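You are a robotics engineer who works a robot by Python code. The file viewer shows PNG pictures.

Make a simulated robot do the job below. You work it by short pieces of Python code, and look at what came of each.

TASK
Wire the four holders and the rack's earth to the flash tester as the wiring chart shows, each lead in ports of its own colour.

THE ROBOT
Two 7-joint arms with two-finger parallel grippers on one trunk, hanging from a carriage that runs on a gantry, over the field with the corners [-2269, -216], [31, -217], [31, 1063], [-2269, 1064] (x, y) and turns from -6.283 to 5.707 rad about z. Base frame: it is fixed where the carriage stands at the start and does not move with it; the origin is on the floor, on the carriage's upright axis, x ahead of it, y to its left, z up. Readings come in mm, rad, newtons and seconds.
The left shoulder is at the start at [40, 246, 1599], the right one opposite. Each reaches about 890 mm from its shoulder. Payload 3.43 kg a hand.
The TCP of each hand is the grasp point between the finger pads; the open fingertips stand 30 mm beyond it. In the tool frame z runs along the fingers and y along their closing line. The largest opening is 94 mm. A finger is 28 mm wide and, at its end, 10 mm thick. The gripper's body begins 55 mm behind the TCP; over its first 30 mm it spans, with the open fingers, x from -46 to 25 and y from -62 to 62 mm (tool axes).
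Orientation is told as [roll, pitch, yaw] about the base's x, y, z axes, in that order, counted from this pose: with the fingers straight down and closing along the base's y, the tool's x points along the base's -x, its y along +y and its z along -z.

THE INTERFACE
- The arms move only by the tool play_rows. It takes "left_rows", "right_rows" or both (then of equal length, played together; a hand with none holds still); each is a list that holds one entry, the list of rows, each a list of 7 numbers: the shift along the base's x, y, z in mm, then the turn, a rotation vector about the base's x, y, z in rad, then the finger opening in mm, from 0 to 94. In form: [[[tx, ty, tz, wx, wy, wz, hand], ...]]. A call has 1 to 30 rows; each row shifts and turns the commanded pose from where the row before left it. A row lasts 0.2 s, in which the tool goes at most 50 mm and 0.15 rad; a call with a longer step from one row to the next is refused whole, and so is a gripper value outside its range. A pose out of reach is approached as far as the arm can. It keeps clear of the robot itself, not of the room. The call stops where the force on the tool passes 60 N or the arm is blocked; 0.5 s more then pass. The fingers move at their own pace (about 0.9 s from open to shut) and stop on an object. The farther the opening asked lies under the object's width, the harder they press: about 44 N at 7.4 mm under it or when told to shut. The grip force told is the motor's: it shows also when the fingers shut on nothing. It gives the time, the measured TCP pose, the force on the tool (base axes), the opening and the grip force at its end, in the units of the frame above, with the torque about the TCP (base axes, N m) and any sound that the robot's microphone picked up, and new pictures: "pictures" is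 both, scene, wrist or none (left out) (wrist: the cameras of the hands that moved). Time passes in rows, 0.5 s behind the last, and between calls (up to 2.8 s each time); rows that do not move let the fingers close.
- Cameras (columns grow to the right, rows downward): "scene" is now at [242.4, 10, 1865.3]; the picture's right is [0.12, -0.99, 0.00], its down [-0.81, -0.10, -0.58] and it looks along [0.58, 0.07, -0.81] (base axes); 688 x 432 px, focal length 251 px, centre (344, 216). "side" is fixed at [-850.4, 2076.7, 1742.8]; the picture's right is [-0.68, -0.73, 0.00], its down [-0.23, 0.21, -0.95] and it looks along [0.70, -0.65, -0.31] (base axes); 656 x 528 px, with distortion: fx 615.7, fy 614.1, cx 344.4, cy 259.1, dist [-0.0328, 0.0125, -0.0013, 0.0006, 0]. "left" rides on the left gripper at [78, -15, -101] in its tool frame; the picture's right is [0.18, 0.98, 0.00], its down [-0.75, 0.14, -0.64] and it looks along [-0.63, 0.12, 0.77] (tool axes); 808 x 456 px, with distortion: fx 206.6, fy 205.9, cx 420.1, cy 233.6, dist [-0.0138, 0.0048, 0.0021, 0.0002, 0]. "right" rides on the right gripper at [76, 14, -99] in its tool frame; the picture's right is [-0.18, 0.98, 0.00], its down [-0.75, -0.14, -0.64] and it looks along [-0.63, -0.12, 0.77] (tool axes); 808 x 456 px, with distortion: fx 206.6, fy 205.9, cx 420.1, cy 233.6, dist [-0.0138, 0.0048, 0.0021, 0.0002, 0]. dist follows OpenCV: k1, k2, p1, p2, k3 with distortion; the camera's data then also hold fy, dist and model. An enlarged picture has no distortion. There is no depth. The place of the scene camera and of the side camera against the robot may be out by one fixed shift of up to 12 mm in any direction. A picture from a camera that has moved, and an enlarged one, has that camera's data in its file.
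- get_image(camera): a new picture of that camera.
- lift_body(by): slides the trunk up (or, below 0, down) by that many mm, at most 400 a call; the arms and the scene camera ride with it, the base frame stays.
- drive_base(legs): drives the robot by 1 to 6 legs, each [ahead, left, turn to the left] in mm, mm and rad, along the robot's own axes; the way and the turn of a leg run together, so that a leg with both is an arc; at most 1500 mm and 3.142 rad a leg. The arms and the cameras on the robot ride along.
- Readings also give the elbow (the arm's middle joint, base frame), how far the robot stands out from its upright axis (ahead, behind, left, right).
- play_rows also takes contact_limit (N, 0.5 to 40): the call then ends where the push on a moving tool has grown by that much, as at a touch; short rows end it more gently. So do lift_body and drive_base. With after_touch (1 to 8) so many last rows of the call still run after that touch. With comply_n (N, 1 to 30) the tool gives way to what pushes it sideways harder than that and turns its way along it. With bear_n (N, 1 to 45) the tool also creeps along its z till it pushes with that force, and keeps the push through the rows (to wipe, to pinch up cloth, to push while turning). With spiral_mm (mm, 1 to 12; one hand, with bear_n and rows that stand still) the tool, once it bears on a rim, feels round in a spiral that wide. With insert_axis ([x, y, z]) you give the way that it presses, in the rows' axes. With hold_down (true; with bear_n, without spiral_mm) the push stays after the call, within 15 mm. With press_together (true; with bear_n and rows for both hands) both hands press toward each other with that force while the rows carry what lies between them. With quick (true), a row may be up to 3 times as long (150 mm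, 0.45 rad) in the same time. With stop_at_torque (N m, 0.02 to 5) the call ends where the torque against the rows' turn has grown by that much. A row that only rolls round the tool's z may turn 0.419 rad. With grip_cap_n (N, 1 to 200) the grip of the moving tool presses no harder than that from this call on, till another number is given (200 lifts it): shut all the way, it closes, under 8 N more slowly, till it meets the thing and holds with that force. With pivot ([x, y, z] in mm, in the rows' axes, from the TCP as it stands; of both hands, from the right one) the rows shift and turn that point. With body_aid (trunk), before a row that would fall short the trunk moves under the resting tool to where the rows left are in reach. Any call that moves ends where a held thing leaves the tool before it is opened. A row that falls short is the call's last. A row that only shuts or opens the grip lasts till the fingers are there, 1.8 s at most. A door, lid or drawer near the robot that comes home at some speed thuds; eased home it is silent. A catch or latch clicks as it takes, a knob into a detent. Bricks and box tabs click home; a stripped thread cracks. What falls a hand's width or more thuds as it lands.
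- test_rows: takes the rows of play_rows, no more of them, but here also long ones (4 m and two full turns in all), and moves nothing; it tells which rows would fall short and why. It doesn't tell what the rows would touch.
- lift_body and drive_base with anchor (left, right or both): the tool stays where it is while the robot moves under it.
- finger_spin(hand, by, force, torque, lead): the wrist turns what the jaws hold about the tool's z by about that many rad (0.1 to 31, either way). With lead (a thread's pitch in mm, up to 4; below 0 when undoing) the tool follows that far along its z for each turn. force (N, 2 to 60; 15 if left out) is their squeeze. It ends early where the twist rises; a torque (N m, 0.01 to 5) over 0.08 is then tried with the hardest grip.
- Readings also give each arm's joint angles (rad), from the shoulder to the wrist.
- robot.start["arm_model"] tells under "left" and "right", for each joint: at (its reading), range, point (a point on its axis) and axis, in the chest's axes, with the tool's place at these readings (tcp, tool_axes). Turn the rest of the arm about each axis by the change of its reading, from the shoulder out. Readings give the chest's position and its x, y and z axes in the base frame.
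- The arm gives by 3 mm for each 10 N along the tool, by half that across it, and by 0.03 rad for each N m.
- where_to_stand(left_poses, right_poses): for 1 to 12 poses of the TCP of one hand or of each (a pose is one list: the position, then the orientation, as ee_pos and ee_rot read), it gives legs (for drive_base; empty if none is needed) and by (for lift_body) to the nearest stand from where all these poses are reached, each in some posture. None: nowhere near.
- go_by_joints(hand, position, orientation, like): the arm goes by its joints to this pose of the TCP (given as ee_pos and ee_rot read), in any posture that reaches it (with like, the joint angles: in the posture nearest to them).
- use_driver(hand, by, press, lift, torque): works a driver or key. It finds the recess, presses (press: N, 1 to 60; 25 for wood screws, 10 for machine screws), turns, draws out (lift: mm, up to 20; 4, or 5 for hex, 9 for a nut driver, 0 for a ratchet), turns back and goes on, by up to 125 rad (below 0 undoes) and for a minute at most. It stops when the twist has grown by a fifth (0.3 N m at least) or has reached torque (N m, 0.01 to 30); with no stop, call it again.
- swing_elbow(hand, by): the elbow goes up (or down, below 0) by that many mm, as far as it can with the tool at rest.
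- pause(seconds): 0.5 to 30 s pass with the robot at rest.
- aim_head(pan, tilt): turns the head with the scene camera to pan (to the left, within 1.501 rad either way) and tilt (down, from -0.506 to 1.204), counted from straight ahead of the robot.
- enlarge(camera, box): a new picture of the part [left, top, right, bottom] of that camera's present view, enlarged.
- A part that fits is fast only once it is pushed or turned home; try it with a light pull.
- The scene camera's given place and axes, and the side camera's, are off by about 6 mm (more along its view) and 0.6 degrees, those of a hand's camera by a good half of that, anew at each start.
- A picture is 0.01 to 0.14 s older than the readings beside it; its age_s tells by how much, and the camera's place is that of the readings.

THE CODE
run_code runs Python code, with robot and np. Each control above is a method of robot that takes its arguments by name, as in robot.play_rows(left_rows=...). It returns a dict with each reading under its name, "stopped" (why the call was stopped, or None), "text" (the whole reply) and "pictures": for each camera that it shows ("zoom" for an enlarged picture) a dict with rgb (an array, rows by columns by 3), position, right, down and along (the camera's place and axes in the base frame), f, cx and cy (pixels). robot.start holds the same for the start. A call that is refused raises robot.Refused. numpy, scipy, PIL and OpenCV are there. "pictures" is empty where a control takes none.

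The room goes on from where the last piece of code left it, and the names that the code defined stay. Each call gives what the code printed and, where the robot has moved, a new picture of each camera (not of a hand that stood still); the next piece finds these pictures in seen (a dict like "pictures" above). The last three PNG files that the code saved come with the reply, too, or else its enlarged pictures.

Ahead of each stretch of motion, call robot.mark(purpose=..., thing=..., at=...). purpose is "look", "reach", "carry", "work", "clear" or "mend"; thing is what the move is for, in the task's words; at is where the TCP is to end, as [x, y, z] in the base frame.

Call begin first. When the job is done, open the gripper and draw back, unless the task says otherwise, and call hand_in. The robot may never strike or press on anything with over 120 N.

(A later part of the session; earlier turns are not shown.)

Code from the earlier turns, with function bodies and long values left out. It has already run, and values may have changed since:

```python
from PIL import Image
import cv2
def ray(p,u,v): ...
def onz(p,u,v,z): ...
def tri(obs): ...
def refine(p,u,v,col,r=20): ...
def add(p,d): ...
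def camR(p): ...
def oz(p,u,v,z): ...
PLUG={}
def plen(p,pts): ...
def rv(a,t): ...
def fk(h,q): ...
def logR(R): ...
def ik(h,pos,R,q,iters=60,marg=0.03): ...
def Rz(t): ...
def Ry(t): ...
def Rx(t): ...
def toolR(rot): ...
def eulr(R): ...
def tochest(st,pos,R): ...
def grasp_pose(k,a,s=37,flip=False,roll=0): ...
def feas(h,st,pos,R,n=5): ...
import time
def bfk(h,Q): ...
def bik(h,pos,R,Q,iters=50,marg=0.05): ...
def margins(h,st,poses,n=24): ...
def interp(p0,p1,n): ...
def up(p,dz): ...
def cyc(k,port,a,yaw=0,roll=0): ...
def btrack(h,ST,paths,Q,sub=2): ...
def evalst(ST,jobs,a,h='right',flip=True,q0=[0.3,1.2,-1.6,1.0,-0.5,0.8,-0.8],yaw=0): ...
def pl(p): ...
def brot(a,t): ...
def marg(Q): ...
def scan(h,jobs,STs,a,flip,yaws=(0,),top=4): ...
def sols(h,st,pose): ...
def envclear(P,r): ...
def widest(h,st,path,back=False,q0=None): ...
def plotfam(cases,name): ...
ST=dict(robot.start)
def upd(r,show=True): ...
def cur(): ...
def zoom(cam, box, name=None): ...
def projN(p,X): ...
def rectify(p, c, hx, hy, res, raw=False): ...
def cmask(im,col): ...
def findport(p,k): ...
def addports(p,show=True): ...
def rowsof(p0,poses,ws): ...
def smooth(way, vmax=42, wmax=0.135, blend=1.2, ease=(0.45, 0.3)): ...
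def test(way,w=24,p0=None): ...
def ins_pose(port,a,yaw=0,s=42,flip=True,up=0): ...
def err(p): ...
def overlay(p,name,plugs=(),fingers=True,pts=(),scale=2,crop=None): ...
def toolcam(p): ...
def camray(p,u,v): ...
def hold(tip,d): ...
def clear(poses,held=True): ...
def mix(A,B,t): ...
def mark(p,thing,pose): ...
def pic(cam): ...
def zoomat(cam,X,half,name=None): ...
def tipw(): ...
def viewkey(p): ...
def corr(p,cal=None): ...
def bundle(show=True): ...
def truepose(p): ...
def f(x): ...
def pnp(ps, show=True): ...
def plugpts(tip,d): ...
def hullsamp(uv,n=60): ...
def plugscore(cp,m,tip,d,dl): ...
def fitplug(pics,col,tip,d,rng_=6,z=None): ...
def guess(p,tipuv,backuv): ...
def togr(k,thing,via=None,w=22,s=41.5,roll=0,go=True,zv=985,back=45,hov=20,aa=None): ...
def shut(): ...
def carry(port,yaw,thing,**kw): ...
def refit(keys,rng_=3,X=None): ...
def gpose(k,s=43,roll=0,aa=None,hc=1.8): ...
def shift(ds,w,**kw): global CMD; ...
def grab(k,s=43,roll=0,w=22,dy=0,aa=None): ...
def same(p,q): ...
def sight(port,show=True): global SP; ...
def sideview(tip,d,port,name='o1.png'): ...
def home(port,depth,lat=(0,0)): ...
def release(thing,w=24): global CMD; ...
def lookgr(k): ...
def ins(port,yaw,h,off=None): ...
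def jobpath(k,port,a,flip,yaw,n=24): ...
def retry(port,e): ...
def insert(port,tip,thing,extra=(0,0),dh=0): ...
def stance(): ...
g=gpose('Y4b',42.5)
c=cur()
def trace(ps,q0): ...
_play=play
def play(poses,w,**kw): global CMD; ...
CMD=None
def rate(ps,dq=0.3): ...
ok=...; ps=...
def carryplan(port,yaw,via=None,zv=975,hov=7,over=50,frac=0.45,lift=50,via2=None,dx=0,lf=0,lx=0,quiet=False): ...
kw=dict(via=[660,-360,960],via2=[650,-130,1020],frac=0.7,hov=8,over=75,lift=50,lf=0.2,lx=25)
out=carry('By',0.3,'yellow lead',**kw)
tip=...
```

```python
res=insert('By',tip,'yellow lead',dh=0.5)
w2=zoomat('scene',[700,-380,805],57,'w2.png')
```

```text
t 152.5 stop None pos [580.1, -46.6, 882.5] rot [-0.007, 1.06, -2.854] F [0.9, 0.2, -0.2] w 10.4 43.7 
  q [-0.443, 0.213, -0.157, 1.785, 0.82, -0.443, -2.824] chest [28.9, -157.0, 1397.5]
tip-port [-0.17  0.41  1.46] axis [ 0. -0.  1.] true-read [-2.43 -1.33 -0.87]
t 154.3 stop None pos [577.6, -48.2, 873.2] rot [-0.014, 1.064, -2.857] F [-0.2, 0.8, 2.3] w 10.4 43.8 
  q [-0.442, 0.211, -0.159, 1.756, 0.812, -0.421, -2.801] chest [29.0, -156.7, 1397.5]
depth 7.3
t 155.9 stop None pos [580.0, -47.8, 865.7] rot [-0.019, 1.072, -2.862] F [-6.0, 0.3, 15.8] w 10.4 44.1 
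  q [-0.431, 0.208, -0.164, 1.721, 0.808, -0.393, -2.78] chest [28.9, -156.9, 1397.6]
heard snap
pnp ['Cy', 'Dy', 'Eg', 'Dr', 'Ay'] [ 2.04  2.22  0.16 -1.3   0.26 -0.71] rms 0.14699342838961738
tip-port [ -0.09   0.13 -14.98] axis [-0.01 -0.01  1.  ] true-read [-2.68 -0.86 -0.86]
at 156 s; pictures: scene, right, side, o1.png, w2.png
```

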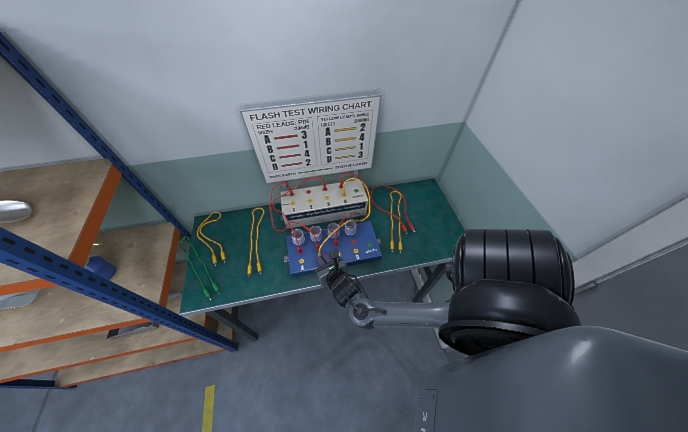

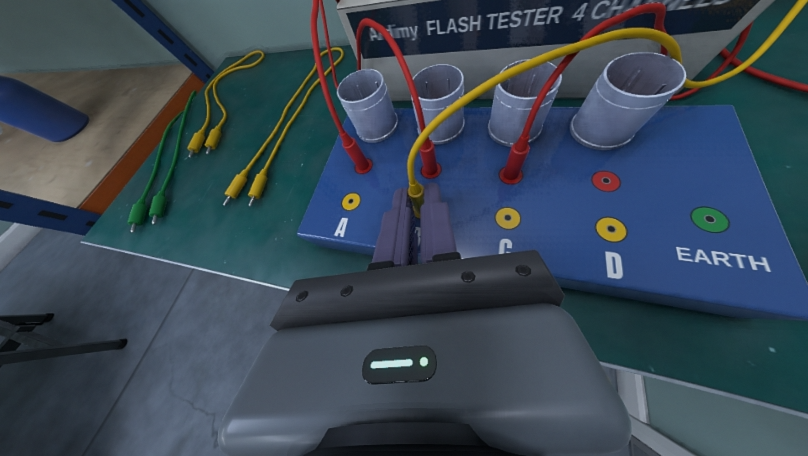

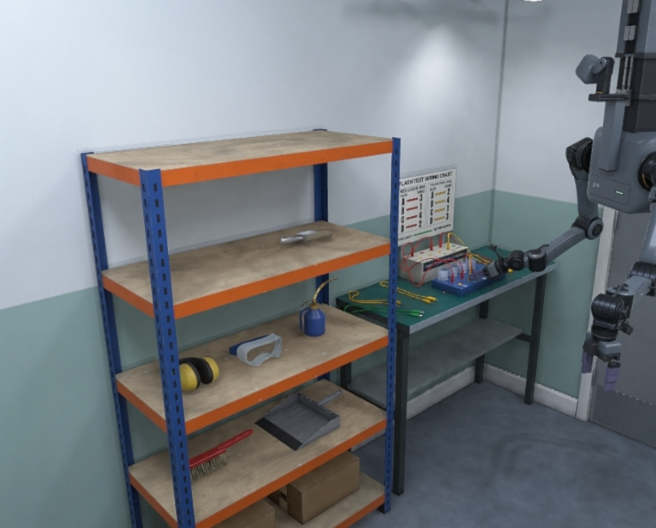

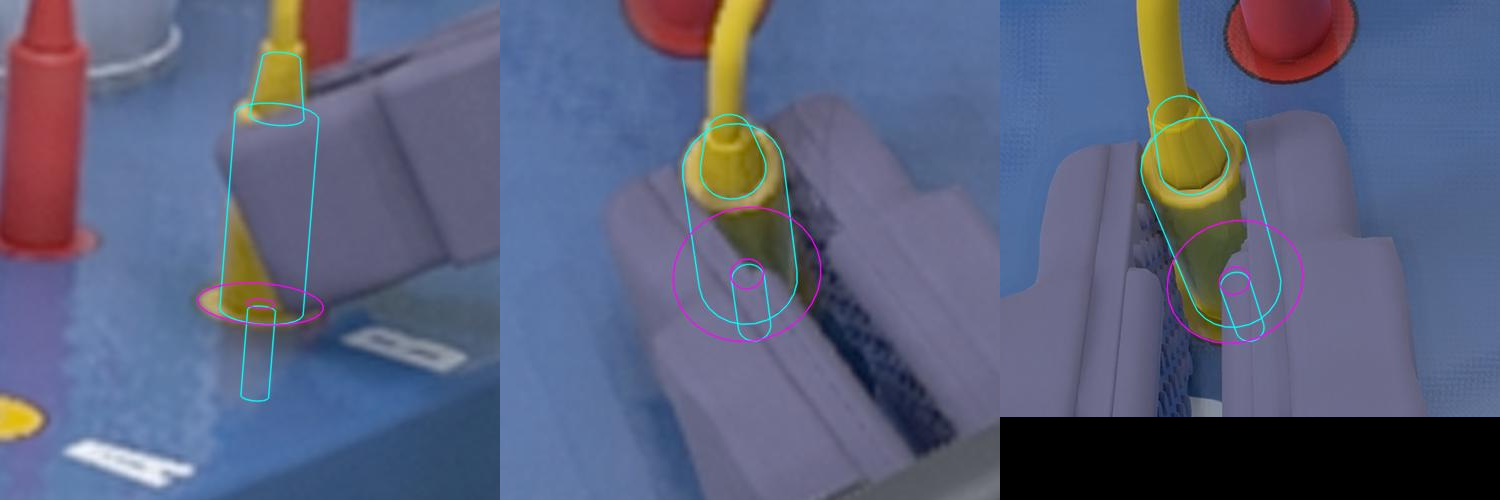

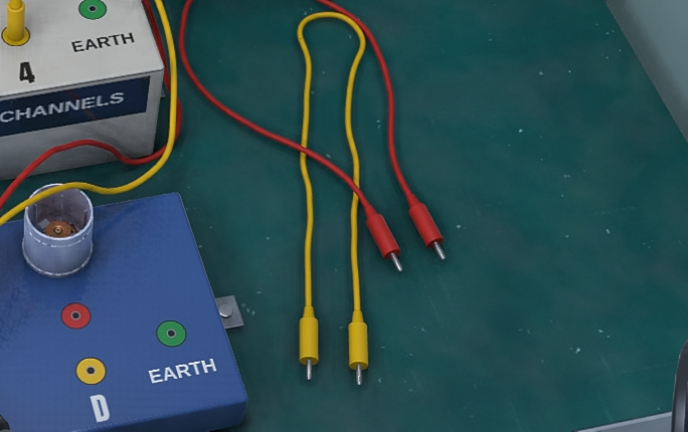

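```python
r=release('yellow lead')
zoom('right',[365,160,475,230],'w1.png')
w2=zoomat('scene',[690,-390,805],57)
for k in ('Y3a','Y3b','R3a','R3b'): print(k,PLUG[k][0],end=' '); PLUG[k]=fitplug([w2],k[0].lower(),*PLUG[k],3)
def topview(p,c,z,name,hx=50,hy=70,res=0.2,boxes=()):
    im,X=rectify(p,np.r_[c[:2],z],hx,hy,res); im=np.ascontiguousarray(im)
    for B in boxes: cv2.polylines(im,[np.array([[(c[1]+hy-q[1])/res,(c[0]+hx-q[0])/res] for q in B]).astype(np.int32)],True,(0,255,0),1)
    Image.fromarray(im).save(name)
def fboxes(k,w,s=43,dy=0):
    t,d=PLUG[k]; n=np.array([-d[1],d[0],0])
    return [[t+d*ss+n*(sg*l+dy) for ss,l in ((s+2.5,w/2),(s+2.5,w/2+10),(s-7,w/2+10),(s-7,w/2))] for sg in (1,-1)]
topview(w2,PLUG['R3a'][0]+[35,0,0],801,'o2.png',boxes=fboxes('R3a',17))
st=stance()
for z in (1397,1360,1330,1300):
    s_=(st[0],st[1],z,st[3]); print(z,[ (lambda Q: marg(Q).max().round(2) if len(Q) else None)(sols('right',s_,p)[0]) for p in (gpose('R3a'),gpose('R3b'),ins('Dr',0.2,-14),ins('2r',0.2,-14),gpose('Y3a'),ins('1y',0.2,-14),ins('Cy',0.2,-14))])
```

```text
t 156.9 stop None pos [578.5, -49.2, 864.9] rot [-0.011, 1.061, -2.854] F [-0.2, -0.4, 0.9] w 24.4 0.0 
  q [-0.436, 0.211, -0.161, 1.726, 0.805, -0.407, -2.782] chest [28.9, -156.9, 1397.4]
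Y3a [ 584.56 -315.85  804.7 ] plug [ 584.89 -316.24  804.7 ] deg -18.3 score 0.67
Y3b [ 574.21 -346.41  804.7 ] plug [ 574.72 -346.4   804.7 ] deg -18.4 score 0.64
R3a [ 649.7  -403.06  804.7 ] plug [ 649.97 -402.75  804.7 ] deg 4.8 score 0.69
R3b [ 652.02 -434.25  804.7 ] plug [ 652.34 -434.49  804.7 ] deg 4.6 score 0.7
1397 [np.float64(0.42), np.float64(0.37), np.float64(0.5), np.float64(1.19), np.float64(0.79), np.float64(1.08), np.float64(0.42)]
1360 [np.float64(0.48), np.float64(0.47), np.float64(0.44), np.float64(1.08), np.float64(0.73), np.float64(1.05), np.float64(0.35)]
1330 [np.float64(0.43), np.float64(0.43), np.float64(0.39), np.float64(0.99), np.float64(0.4), np.float64(0.97), np.float64(0.34)]
1300 [np.float64(0.31), np.float64(0.33), np.float64(0.35), np.float64(0.92), np.float64(0.84), np.float64(0.89), np.float64(0.33)]
at 157 s; pictures: scene, right, side, w1.png, o2.png
```

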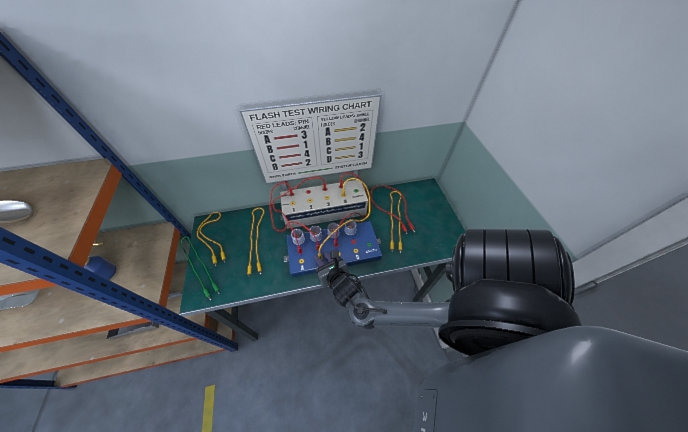

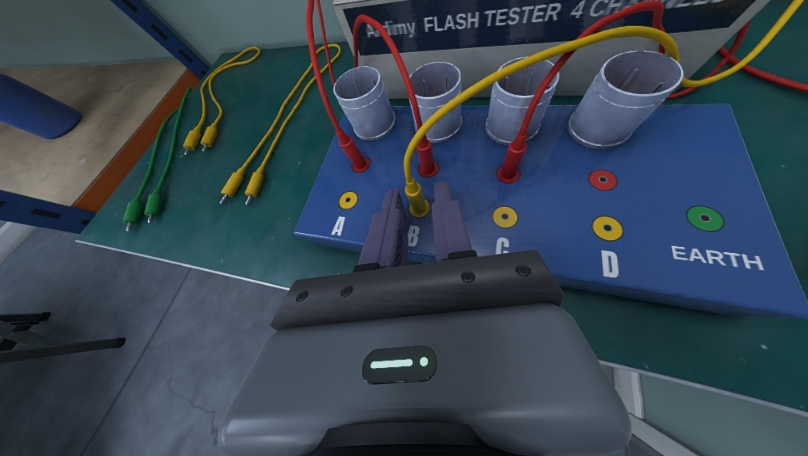

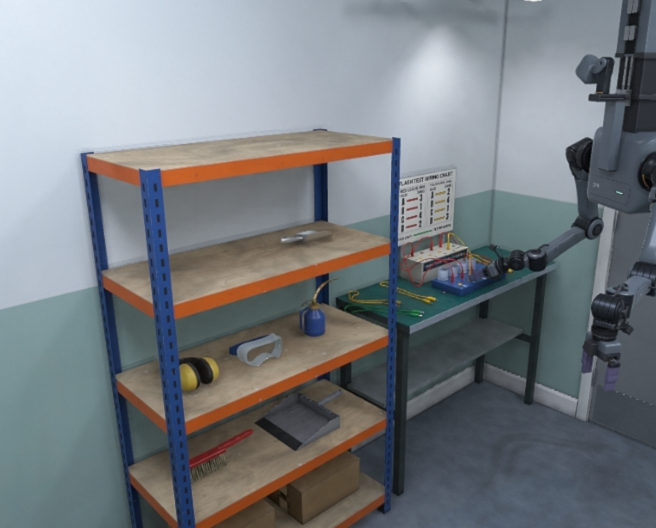

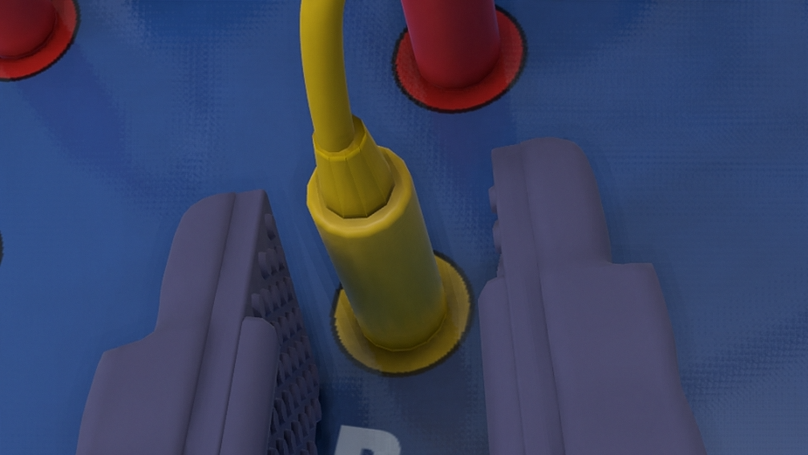

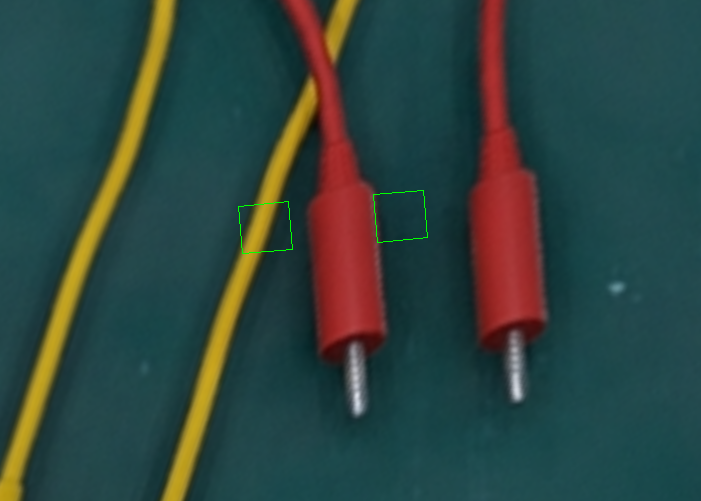

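```python
def toplan(k,vias,s=43,back=50,hov=22,top=80,bup=15):
    g=gpose(k,s); c=cur(); b=(c[0]-back*c[1][:,2]+[0,0,bup],c[1])
    way=[c,b]+[(np.array(v[:3],float),mix(c[1],g[1],v[3])) for v in vias]+[up(g,hov)]
    ps=smooth(way); t=test(ps+[g]) if len(ps)<30 else 'too long'; m,ms=rate(ps+[g])
    print(k,len(ps),clear(ps[2:],False),t,'room',m,ms[::2]); return ps,g,(t=='every row is in reach' and m>0.04)
g=gpose('R3a',26); print(g[0])
for vias in ([(560,-200,930,0.15),(670,-385,935,0.7)],[(580,-220,940,0.3),(675,-390,925,0.8)],[(560,-230,920,0.1),(690,-390,930,0.55)]):
    ps,g,ok=toplan('R3a',vias,s=26,back=40)
```

```text
[ 678.74 -400.33  833.48]
R3a 17 {'bench': (25, 14), 'rack': (50, 0)} every row is in reach room 0.02 [0.38, 0.36, 0.34, 0.44, 0.38, 0.37, 0.34, 0.41, 0.37, 0.27, 0.17, 0.16, 0.16, 0.21, 0.13, 0.06, 0.19, 0.32]
R3a 15 {'bench': (25, 12), 'rack': (51, 0)} every row is in reach room 0.01 [0.38, 0.35, 0.4, 0.43, 0.34, 0.33, 0.41, 0.26, 0.21, 0.18, 0.15, 0.18, 0.12, 0.05, 0.19, 0.32]
R3a 18 {'bench': (25, 15), 'rack': (46, 0)} every row is in reach room 0.08 [0.38, 0.35, 0.35, 0.41, 0.35, 0.31, 0.43, 0.35, 0.46, 0.39, 0.29, 0.25, 0.21, 0.23, 0.3, 0.22, 0.11, 0.21, 0.32]
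at 157 s; pictures: scene, side
```

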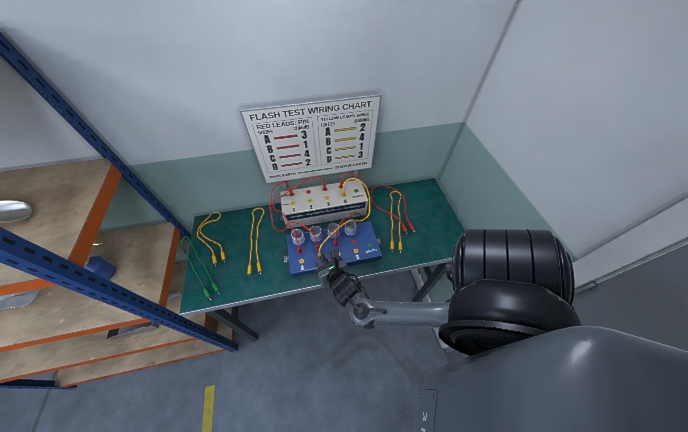

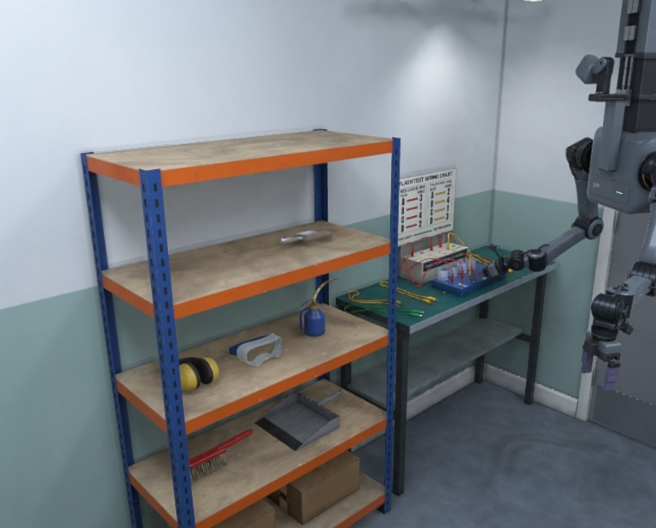

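```python
def toplan(k,vias,s=43,back=50,hov=22,bup=15,wmax=0.135,vmax=42,ease=(0.45,0.3)):
    g=gpose(k,s); c=cur(); b=(c[0]-back*c[1][:,2]+[0,0,bup],c[1])
    way=[c,b]+[(np.array(v[:3],float),mix(c[1],g[1],v[3])) for v in vias]+[up(g,hov)]
    ps=smooth(way,wmax=wmax,vmax=vmax,ease=ease); t=test(ps+[g]) if len(ps)<30 else 'too long'; m,ms=rate(ps+[g])
    print(k,len(ps),clear(ps[2:],False),t,'room',m,ms[::2]); return ps,g,(t=='every row is in reach' and m>0.04)
ps,g,ok=toplan('R3a',[(555,-230,920,0.1),(695,-392,915,0.55)],s=26,back=40,wmax=0.11,ease=(0.45,0.2))
if ok:
    mark('reach','red lead',g); r=play(ps,[24]*3+[18]*(len(ps)-3)); print(err(ps[-1]),ST['right_elbow']); A,B=lookgr('R3a')
```

```text
R3a 21 {'bench': (25, 18), 'rack': (46, 0)} right hand would fall short: row 20 (row 20: joint 5 at its end (1 is at the shoulder); short by 3.0 mm and 0.035 rad; another posture of the arm reaches the last pose; with body_aid the robot looks for a place from which the rows are in reach) room 0.24 [0.38, 0.35, 0.35, 0.41, 0.35, 0.29, 0.41, 0.36, 0.42, 0.49, 0.4, 0.32, 0.27, 0.25, 0.25, 0.27, 0.41, 0.34, 0.3, 0.39, 0.55, 0.57]
at 157 s; pictures: scene, side
```

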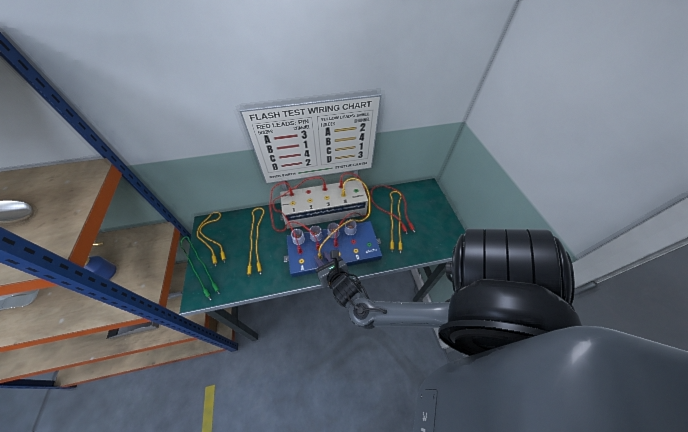

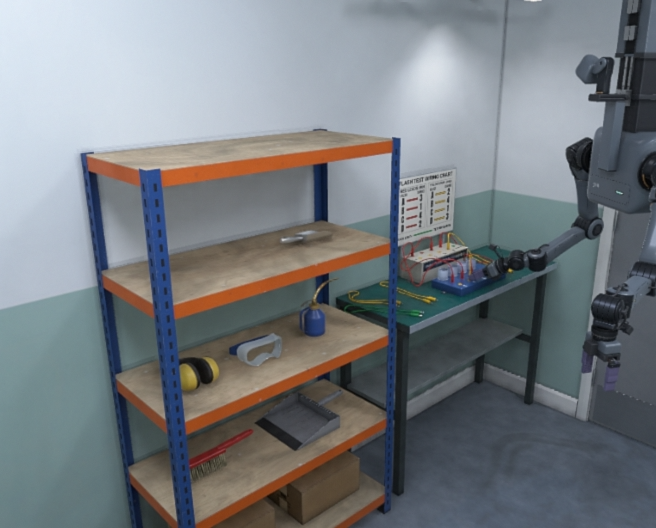

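```python
def worldfk(q):
    st=stance(); t,R,P,A=fk('right',q); Rc=Rz(st[3]); o=np.array(st[:3]); return Rc@t+o,Rc@R,P@Rc.T+o
def jsim(qa,qb,n=12):
    out=[worldfk(qa+(qb-qa)*t) for t in np.linspace(0,1,n+1)]
    for t,R,P in out: print(t.round(),'elbow',P[3].round(),'wrist',P[5].round())
    print(clear([(t,R) for t,R,P in out],False))
def bestq(pose,qref,wq=0.25):
    Q,E,P5=sols('right',stance(),pose); k=(Q[:,1]<2.0)&(Q[:,0]<1.6); Q=Q[k]
    return Q[(np.minimum(marg(Q),0.6)-wq*np.abs(Q-qref).max(1)).argmax()]
c=cur(); q0=np.array(ST['right_joint angles'])
b=(np.array([540,-130,935.]),c[1])
qa,e=ik('right',*tochest(stance(),*b),q0); print(qa,e)
g=gpose('R3a',26); h=up(g,85); qb=bestq(h,qa); print(qb,marg(qb[None]))
jsim(qa,qb)
```

```text
[-0.76  0.28 -0.13  2.1   0.87 -0.44 -2.82] 0.0003364348364703053
[ 0.99  1.43 -2.06  0.95 -1.09  0.77 -1.12] [0.37]
[ 540. -130.  935.] elbow [ 237. -466. 1139.] wrist [ 382. -179. 1028.]
[505. -20. 923.] elbow [ 282. -442. 1120.] wrist [ 370. -125. 1006.]
[453.  61. 913.] elbow [ 326. -416. 1110.] wrist [358. -86. 985.]
[399. 108. 895.] elbow [ 371. -390. 1109.] wrist [353. -63. 964.]
[358. 119. 866.] elbow [ 413. -366. 1117.] wrist [360. -56. 940.]
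[341. 100. 828.] elbow [ 452. -345. 1133.] wrist [386. -62. 917.]
[356.  56. 790.] elbow [ 487. -329. 1157.] wrist [430. -80. 901.]
[401.  -5. 762.] elbow [ 518. -319. 1186.] wrist [ 490. -109.  895.]
[466. -79. 754.] elbow [ 543. -315. 1218.] wrist [ 560. -147.  904.]
[ 540. -159.  769.] elbow [ 561. -318. 1252.] wrist [ 632. -195.  931.]
[ 606. -242.  806.] elbow [ 573. -328. 1286.] wrist [ 696. -253.  973.]
[ 654. -324.  859.] elbow [ 578. -344. 1317.] wrist [ 745. -320. 1026.]
[ 679. -400.  918.] elbow [ 576. -366. 1343.] wrist [ 773. -392. 1083.]
{'bench': (0, 8), 'rack': (0, 8), 'holders': (0, 10), 'tester': (10, 11)}
at 157 s; pictures: none, as the robot has not moved
```

```python
g=gpose('R3a',26); c=cur(); b=(c[0]-40*c[1][:,2]+[0,0,15],c[1]); probe=(g[0]+[0,0,30],gpose('R3a',26,aa=np.radians(42))[1])
t0=time.time(); good=[]
for f1,f2,yw,rl,p2 in [(f1,f2,yw,rl,p2) for f1,f2 in((0.1,0.55),(0.3,0.8)) for yw in(-0.5,0,0.5) for rl in(-0.3,0,0.3) for p2 in ((690,-392,925),)]:
    v1=(np.array([560,-220,930.]),Rz(yw*0.6)@Rx(rl*0.6)@mix(c[1],g[1],f1)); v2=(np.array(p2,float),Rz(yw)@Rx(rl)@mix(c[1],g[1],f2))
    ps=smooth([c,b,v1,v2,up(g,22)])
    t=test(ps+[g,probe]); print(f1,yw,rl,len(ps),t[:110])
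print(time.time()-t0)
```

```text
0.1 -0.5 -0.3 19 every row is in reach
0.1 -0.5 0 19 every row is in reach
0.1 -0.5 0.3 19 every row is in reach
0.1 0 -0.3 18 every row is in reach
0.1 0 0 18 every row is in reach
0.1 0 0.3 18 every row is in reach
0.1 0.5 -0.3 19 every row is in reach
0.1 0.5 0 19 every row is in reach
0.1 0.5 0.3 19 every row is in reach
0.3 -0.5 -0.3 18 every row is in reach
0.3 -0.5 0 18 every row is in reach
0.3 -0.5 0.3 18 every row is in reach
0.3 0 -0.3 16 every row is in reach
0.3 0 0 15 every row is in reach
0.3 0 0.3 16 every row is in reach
0.3 0.5 -0.3 18 every row is in reach
0.3 0.5 0 17 every row is in reach
0.3 0.5 0.3 18 every row is in reach
4.514807939529419
at 157 s; pictures: scene, side
```

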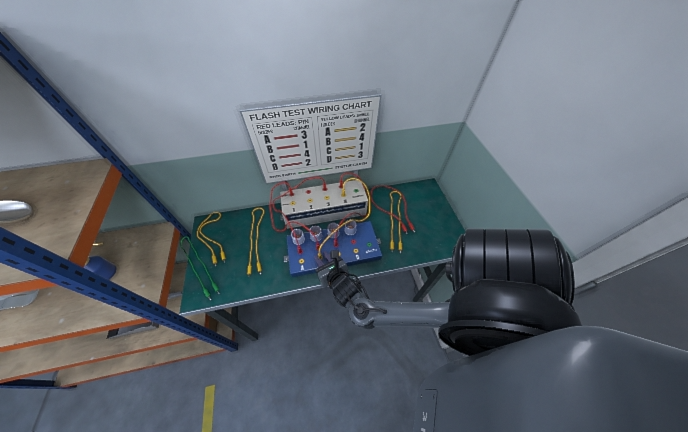

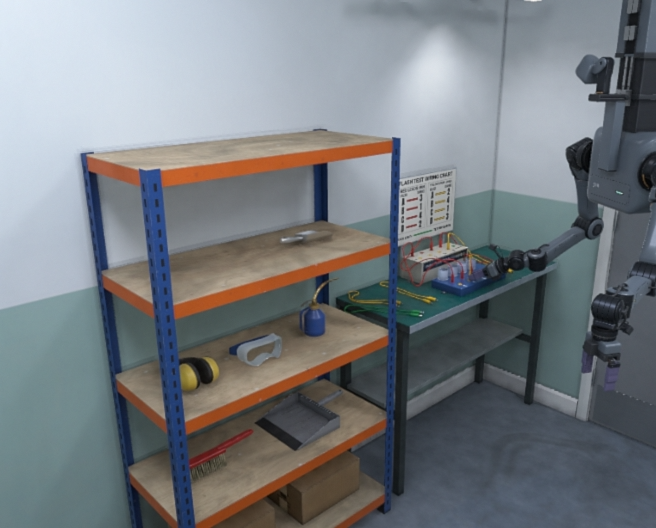

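```python
v1=(np.array([560,-220,930.]),mix(c[1],g[1],0.1)); v2=(np.array([690,-392,925.]),mix(c[1],g[1],0.55))
ps=smooth([c,b,v1,v2,up(g,22)]); print(clear(ps[1:],False))
mark('reach','red lead',g); r=play(ps,[24]*3+[18]*(len(ps)-3)); print(err(ps[-1]),ST['right_elbow']); A,B=lookgr('R3a')
```

```text
{'bench': (25, 16), 'rack': (38, 0)}
t 161.5 stop None pos [680.8, -399.0, 859.8] rot [0.001, -0.493, -3.052] F [0.4, 0.2, 0.2] w 17.5 0.0 
  q [0.496, 1.14, -1.457, 0.436, -1.299, 0.695, -1.44] chest [28.9, -157.4, 1397.2]
(array([2.06, 1.33, 4.32]), array([  1.78, -30.56,   6.18])) [560.4, -322.5, 1249.0]
hand plug [ 651.35 -401.94  804.7 ] deg 4.3 score 0.75
scene plug [ 649.7  -403.56  804.7 ] deg 6.8 score 0.28
at 161 s; pictures: scene, right, side, o1.png
```

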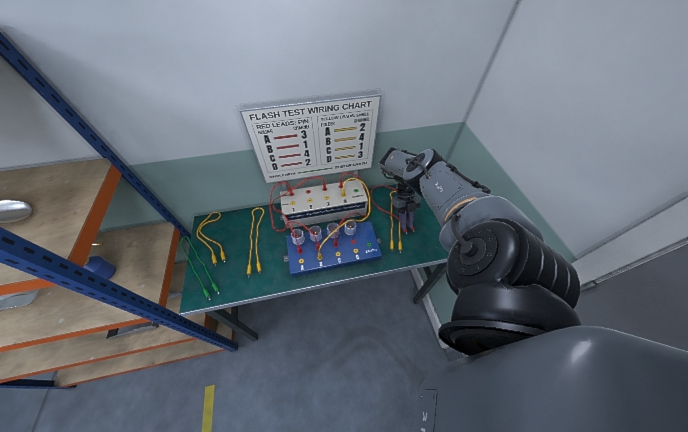

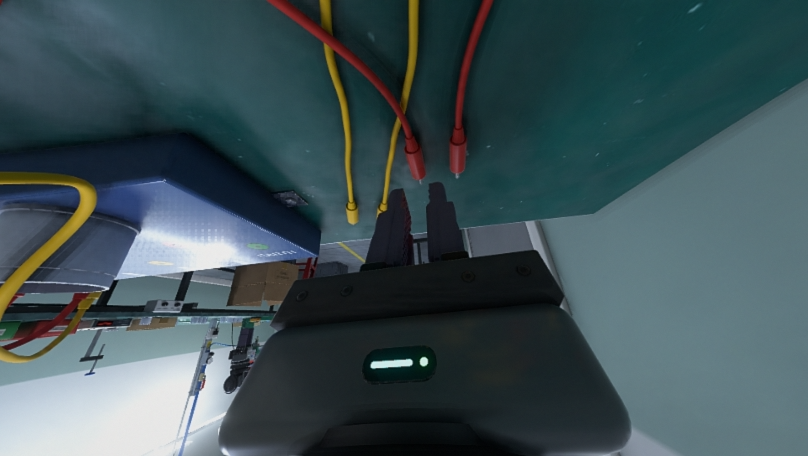

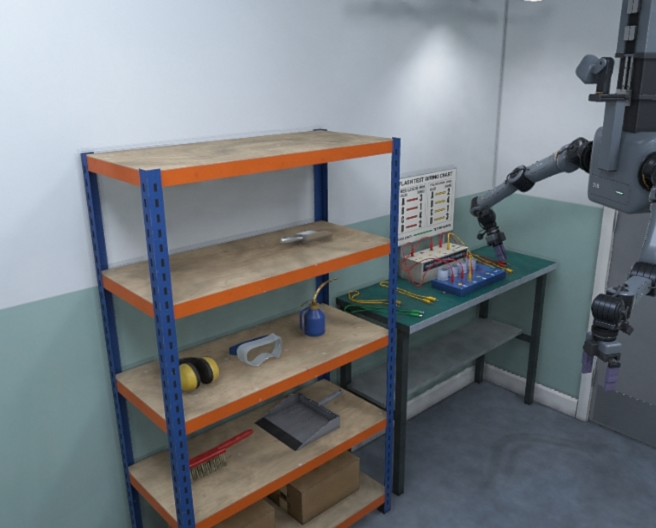

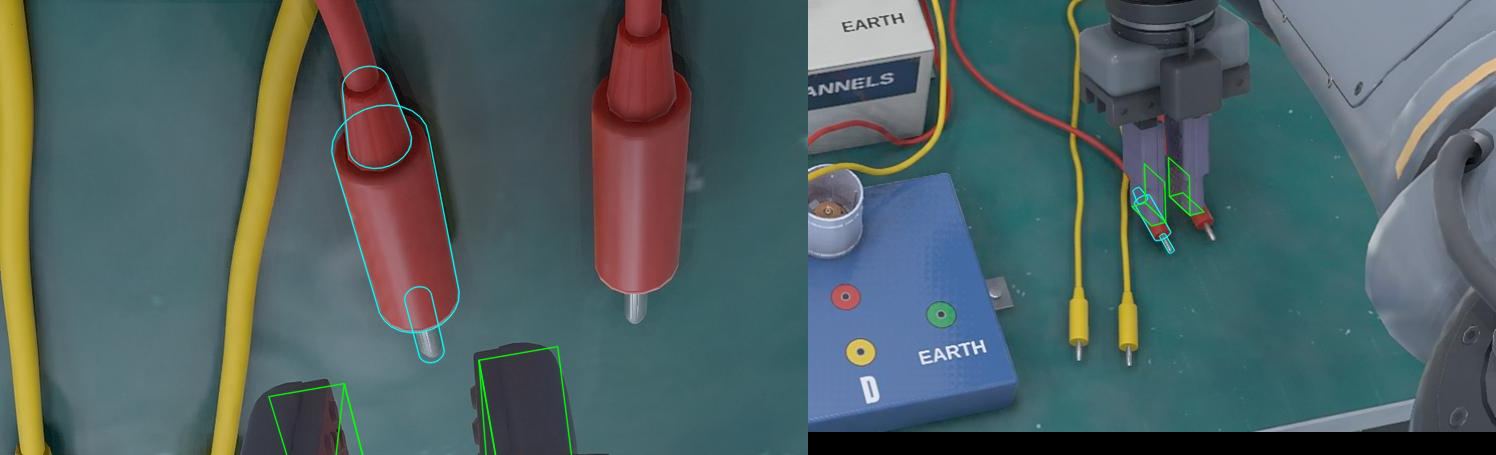

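```python
r=upd(robot.lift_body(by=-35,anchor='right')); CMD=None; print(err(ps[-1]),ST['right_elbow']); A,B=lookgr('R3a')
```

```text
t 162.8 stop None pos [681.2, -399.0, 859.6] rot [0.003, -0.494, -3.052] F [0.2, -0.7, 0.1] w 17.5 0.1 
  q [0.36, 1.318, -1.197, 0.723, -1.319, 0.557, -1.354] chest [28.5, -157.1, 1362.5]
(array([2.46, 1.33, 4.12]), array([ -0.05, -29.71,   7.16])) [562.0, -364.2, 1257.6]
hand plug [ 650.68 -402.27  804.7 ] deg 4.2 score 0.76
scene plug [ 649.29 -403.24  804.7 ] deg 6.4 score 0.32
at 163 s; pictures: scene, left, side, o1.png
```

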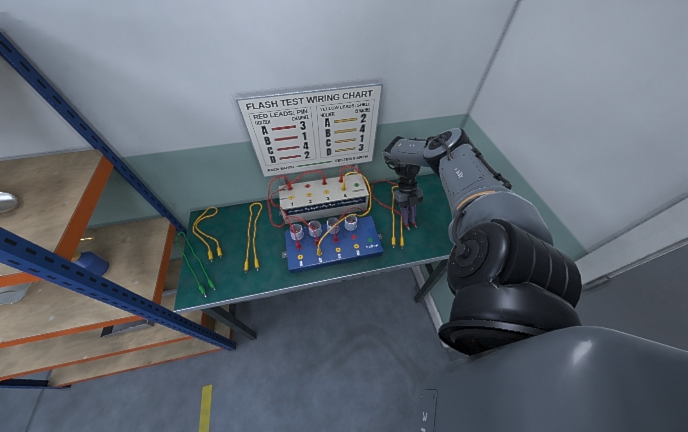

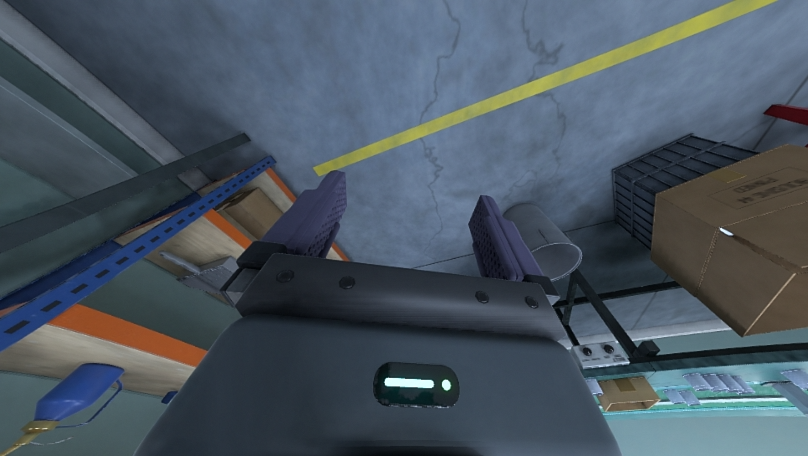

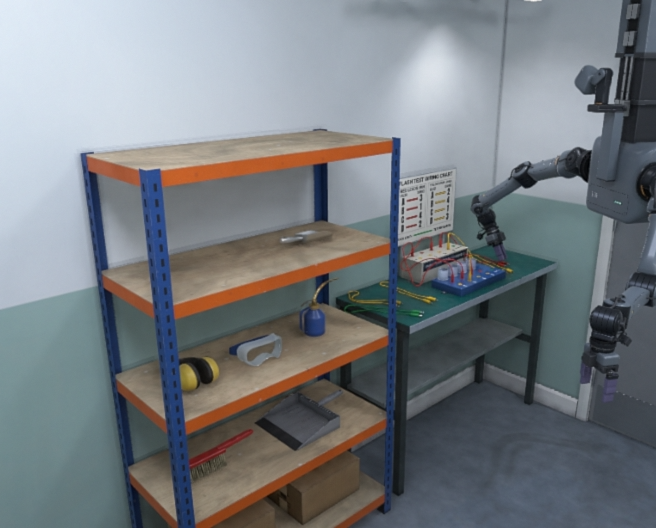

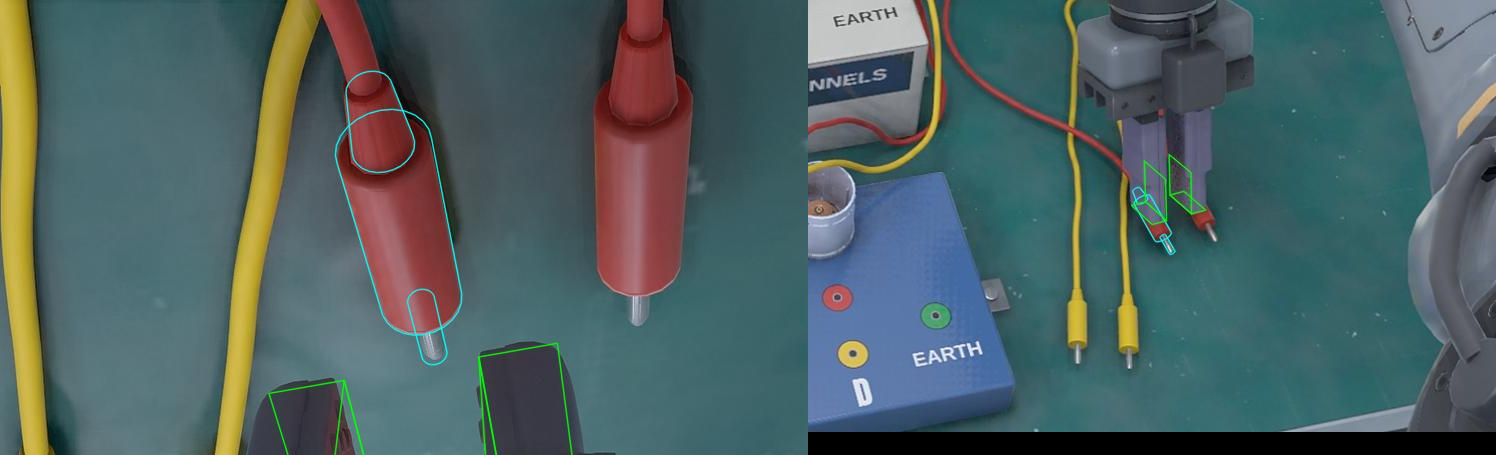

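```python
def land(k,s,w,dy=0):
    w1=zoomat('right',PLUG[k][0]+PLUG[k][1]*30,70); Bs=PLUG[k]
    A=fitplug([w1],k[0].lower(),*PLUG[k],3); tp=truepose(w1); c=cur()
    tipA=A[0]-(tp[0]-c[0])*[1,1,0]; d=A[1]+Bs[1]; d/=np.linalg.norm(d)
    tipA=tipA+d*0.5*((Bs[0]-tipA)@d); PLUG[k]=(tipA,d)
    g=gpose(k,s); g=(g[0]+dy*g[1][:,1],g[1]); H=c[0][2]-g[0][2]
    zs=sorted(set([z for z in (H-4,H-9,H-14,6,3.5,2,1,0.2,-0.6,-1.4,-2.2,-3,-3.8,-4.6) if z<=H-3 and (z>8 or z<=6)]),reverse=True)
    r=play([up(g,z) for z in zs],w,contact_limit=3); print('err',err(g)); return r
r=land('R3a',24,18)
w1=zoom('right',[345,120,495,235],'w1.png')
```

```text
plug [ 650.67 -402.3   804.7 ] deg 4.2 score 0.76
t 165.8 stop stopped in row 12 (right hand): the force on the tool changed by as much as was asked; the commanded pose now lies on the row's line, as far along as the tool got pos [677.3, -402.0, 832.5] rot [-0.008, -0.526, -3.057] F [0.3, 0.3, 0.2] w 17.5 0.1 
  q [0.559, 1.204, -1.639, 0.574, -1.199, 0.799, -1.316] chest [28.4, -157.1, 1363.0]
err (array([ 0.35, -1.18, -0.98]), array([6.7 , 2.96, 1.79]))
at 166 s; pictures: scene, right, side, w1.png
```

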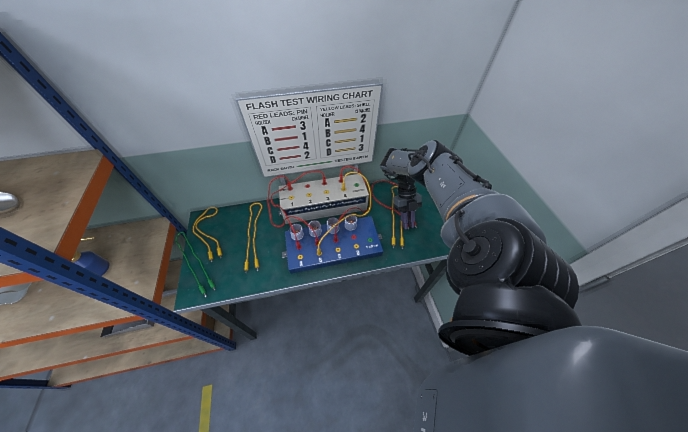

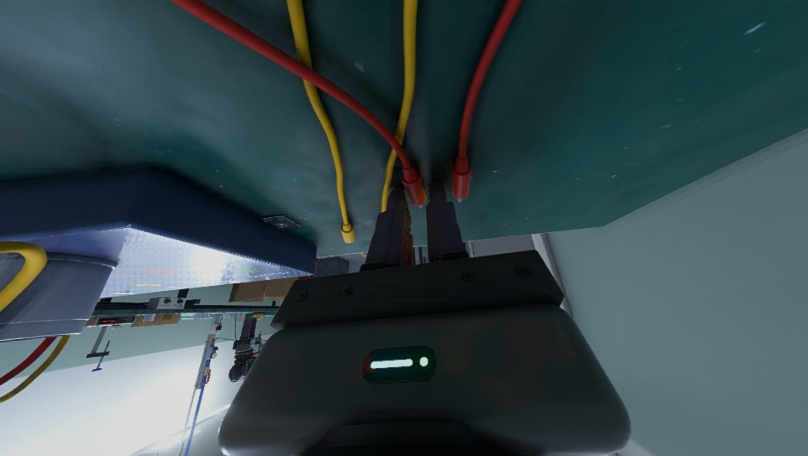

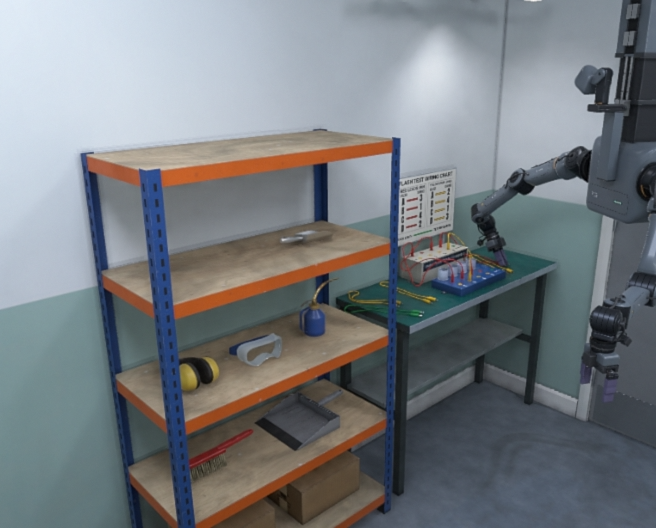

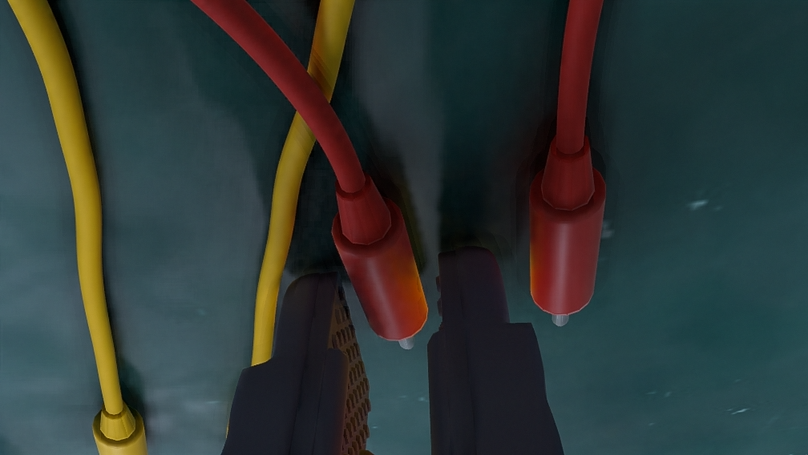

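```python
d=PLUG['R3a'][1]; n=np.array([-d[1],d[0],0]); e=d*18.3+n*1.0
r=shift([e*0.2+[0,0,0.6],e*0.27,e*0.27,e*0.18,e*0.08+[0,0,-0.3]],18,contact_limit=8)
print(err(gpose('R3a',42.5)))
w1=zoom('right',[365,160,475,230],'w1.png')
```

```text
t 167.2 stop None pos [694.5, -398.5, 833.6] rot [-0.008, -0.531, -3.052] F [-4.0, -1.1, 4.5] w 17.1 0.1 
  q [0.665, 1.098, -1.972, 0.41, -1.11, 1.049, -1.271] chest [28.1, -157.3, 1363.0]
(array([-0.9 ,  0.86,  0.12]), array([6.27, 7.96, 6.78]))
at 167 s; pictures: scene, right, side, w1.png
```

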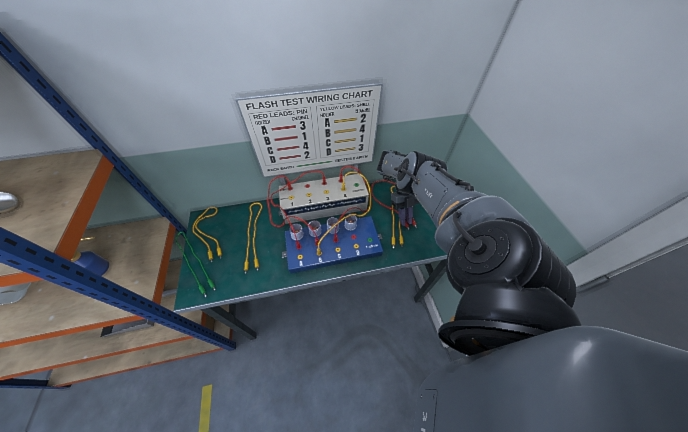

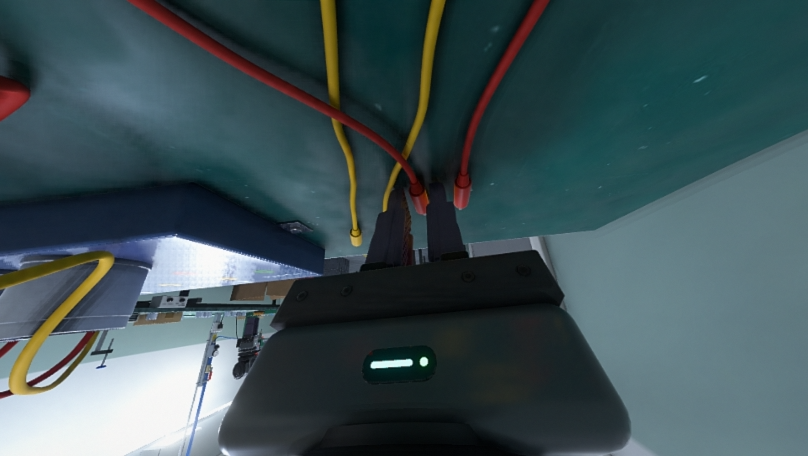

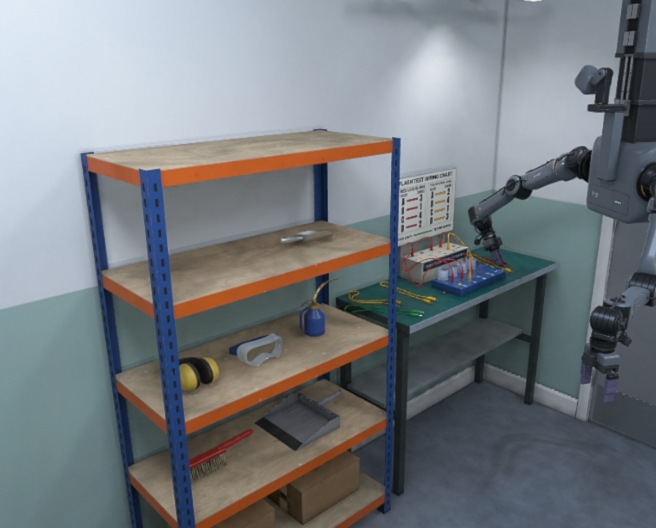

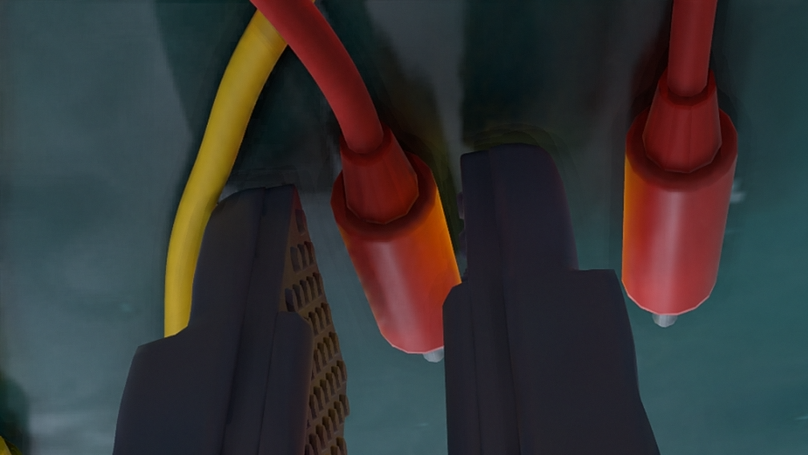

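```python
r=upd(robot.play_rows(right_rows=[[[0.5,0,0,0,0,0,0],[0,0,0,0,0,0,0]]])); CMD=None
w1=zoom('right',[365,160,475,230],'w1.png')
for yaw,via,frac in ((0.2,[670,-330,940],0.6),(0,[670,-330,940],0.6),(0.2,[650,-310,950],0.45),(-0.2,[660,-330,940],0.6)):
    ps,ok=carryplan('Dr',yaw,via=via,frac=frac,hov=9,over=50,lift=45,dx=-8)
```

```text
t 168.1 stop None pos [695.7, -398.2, 833.0] rot [-0.001, -0.527, -3.061] F [-0.9, -0.3, 4.5] w 10.0 44.0 
  q [0.667, 1.093, -1.977, 0.403, -1.108, 1.049, -1.26] chest [28.5, -157.2, 1363.0]
Dr 0.2 16 {'bench': (48, 0), 'rack': (43, 12), 'holders': (32, 12)} every row is in reach room -1
Dr 0 16 {'bench': (48, 0), 'rack': (43, 12), 'holders': (32, 12)} right hand would fall short: row 14 (row 14: joint 5 at its end (1 is at the shoulder); short by 30.0 mm and 0.105 rad; another posture of the arm reaches the last pose; with body_aid the robot looks for a place from which the rows are in reach) room -1
Dr 0.2 16 {'bench': (49, 0), 'rack': (44, 12), 'holders': (33, 12)} right hand would fall short: row 14 (row 14: joint 5 at its end (1 is at the shoulder); short by 9.0 mm and 0.035 rad; another posture of the arm reaches the last pose; with body_aid the robot looks for a place from which the rows are in reach) room -1
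Dr -0.2 16 {'bench': (48, 0), 'rack': (43, 12), 'holders': (32, 12)} right hand would fall short: row 13 (row 13: joint 5 at its end (1 is at the shoulder); short by 17.0 mm and 0.07 rad; another posture of the arm reaches the last pose; with body_aid the robot looks for a place from which the rows are in reach) room -1
at 168 s; pictures: scene, right, side, w1.png
```

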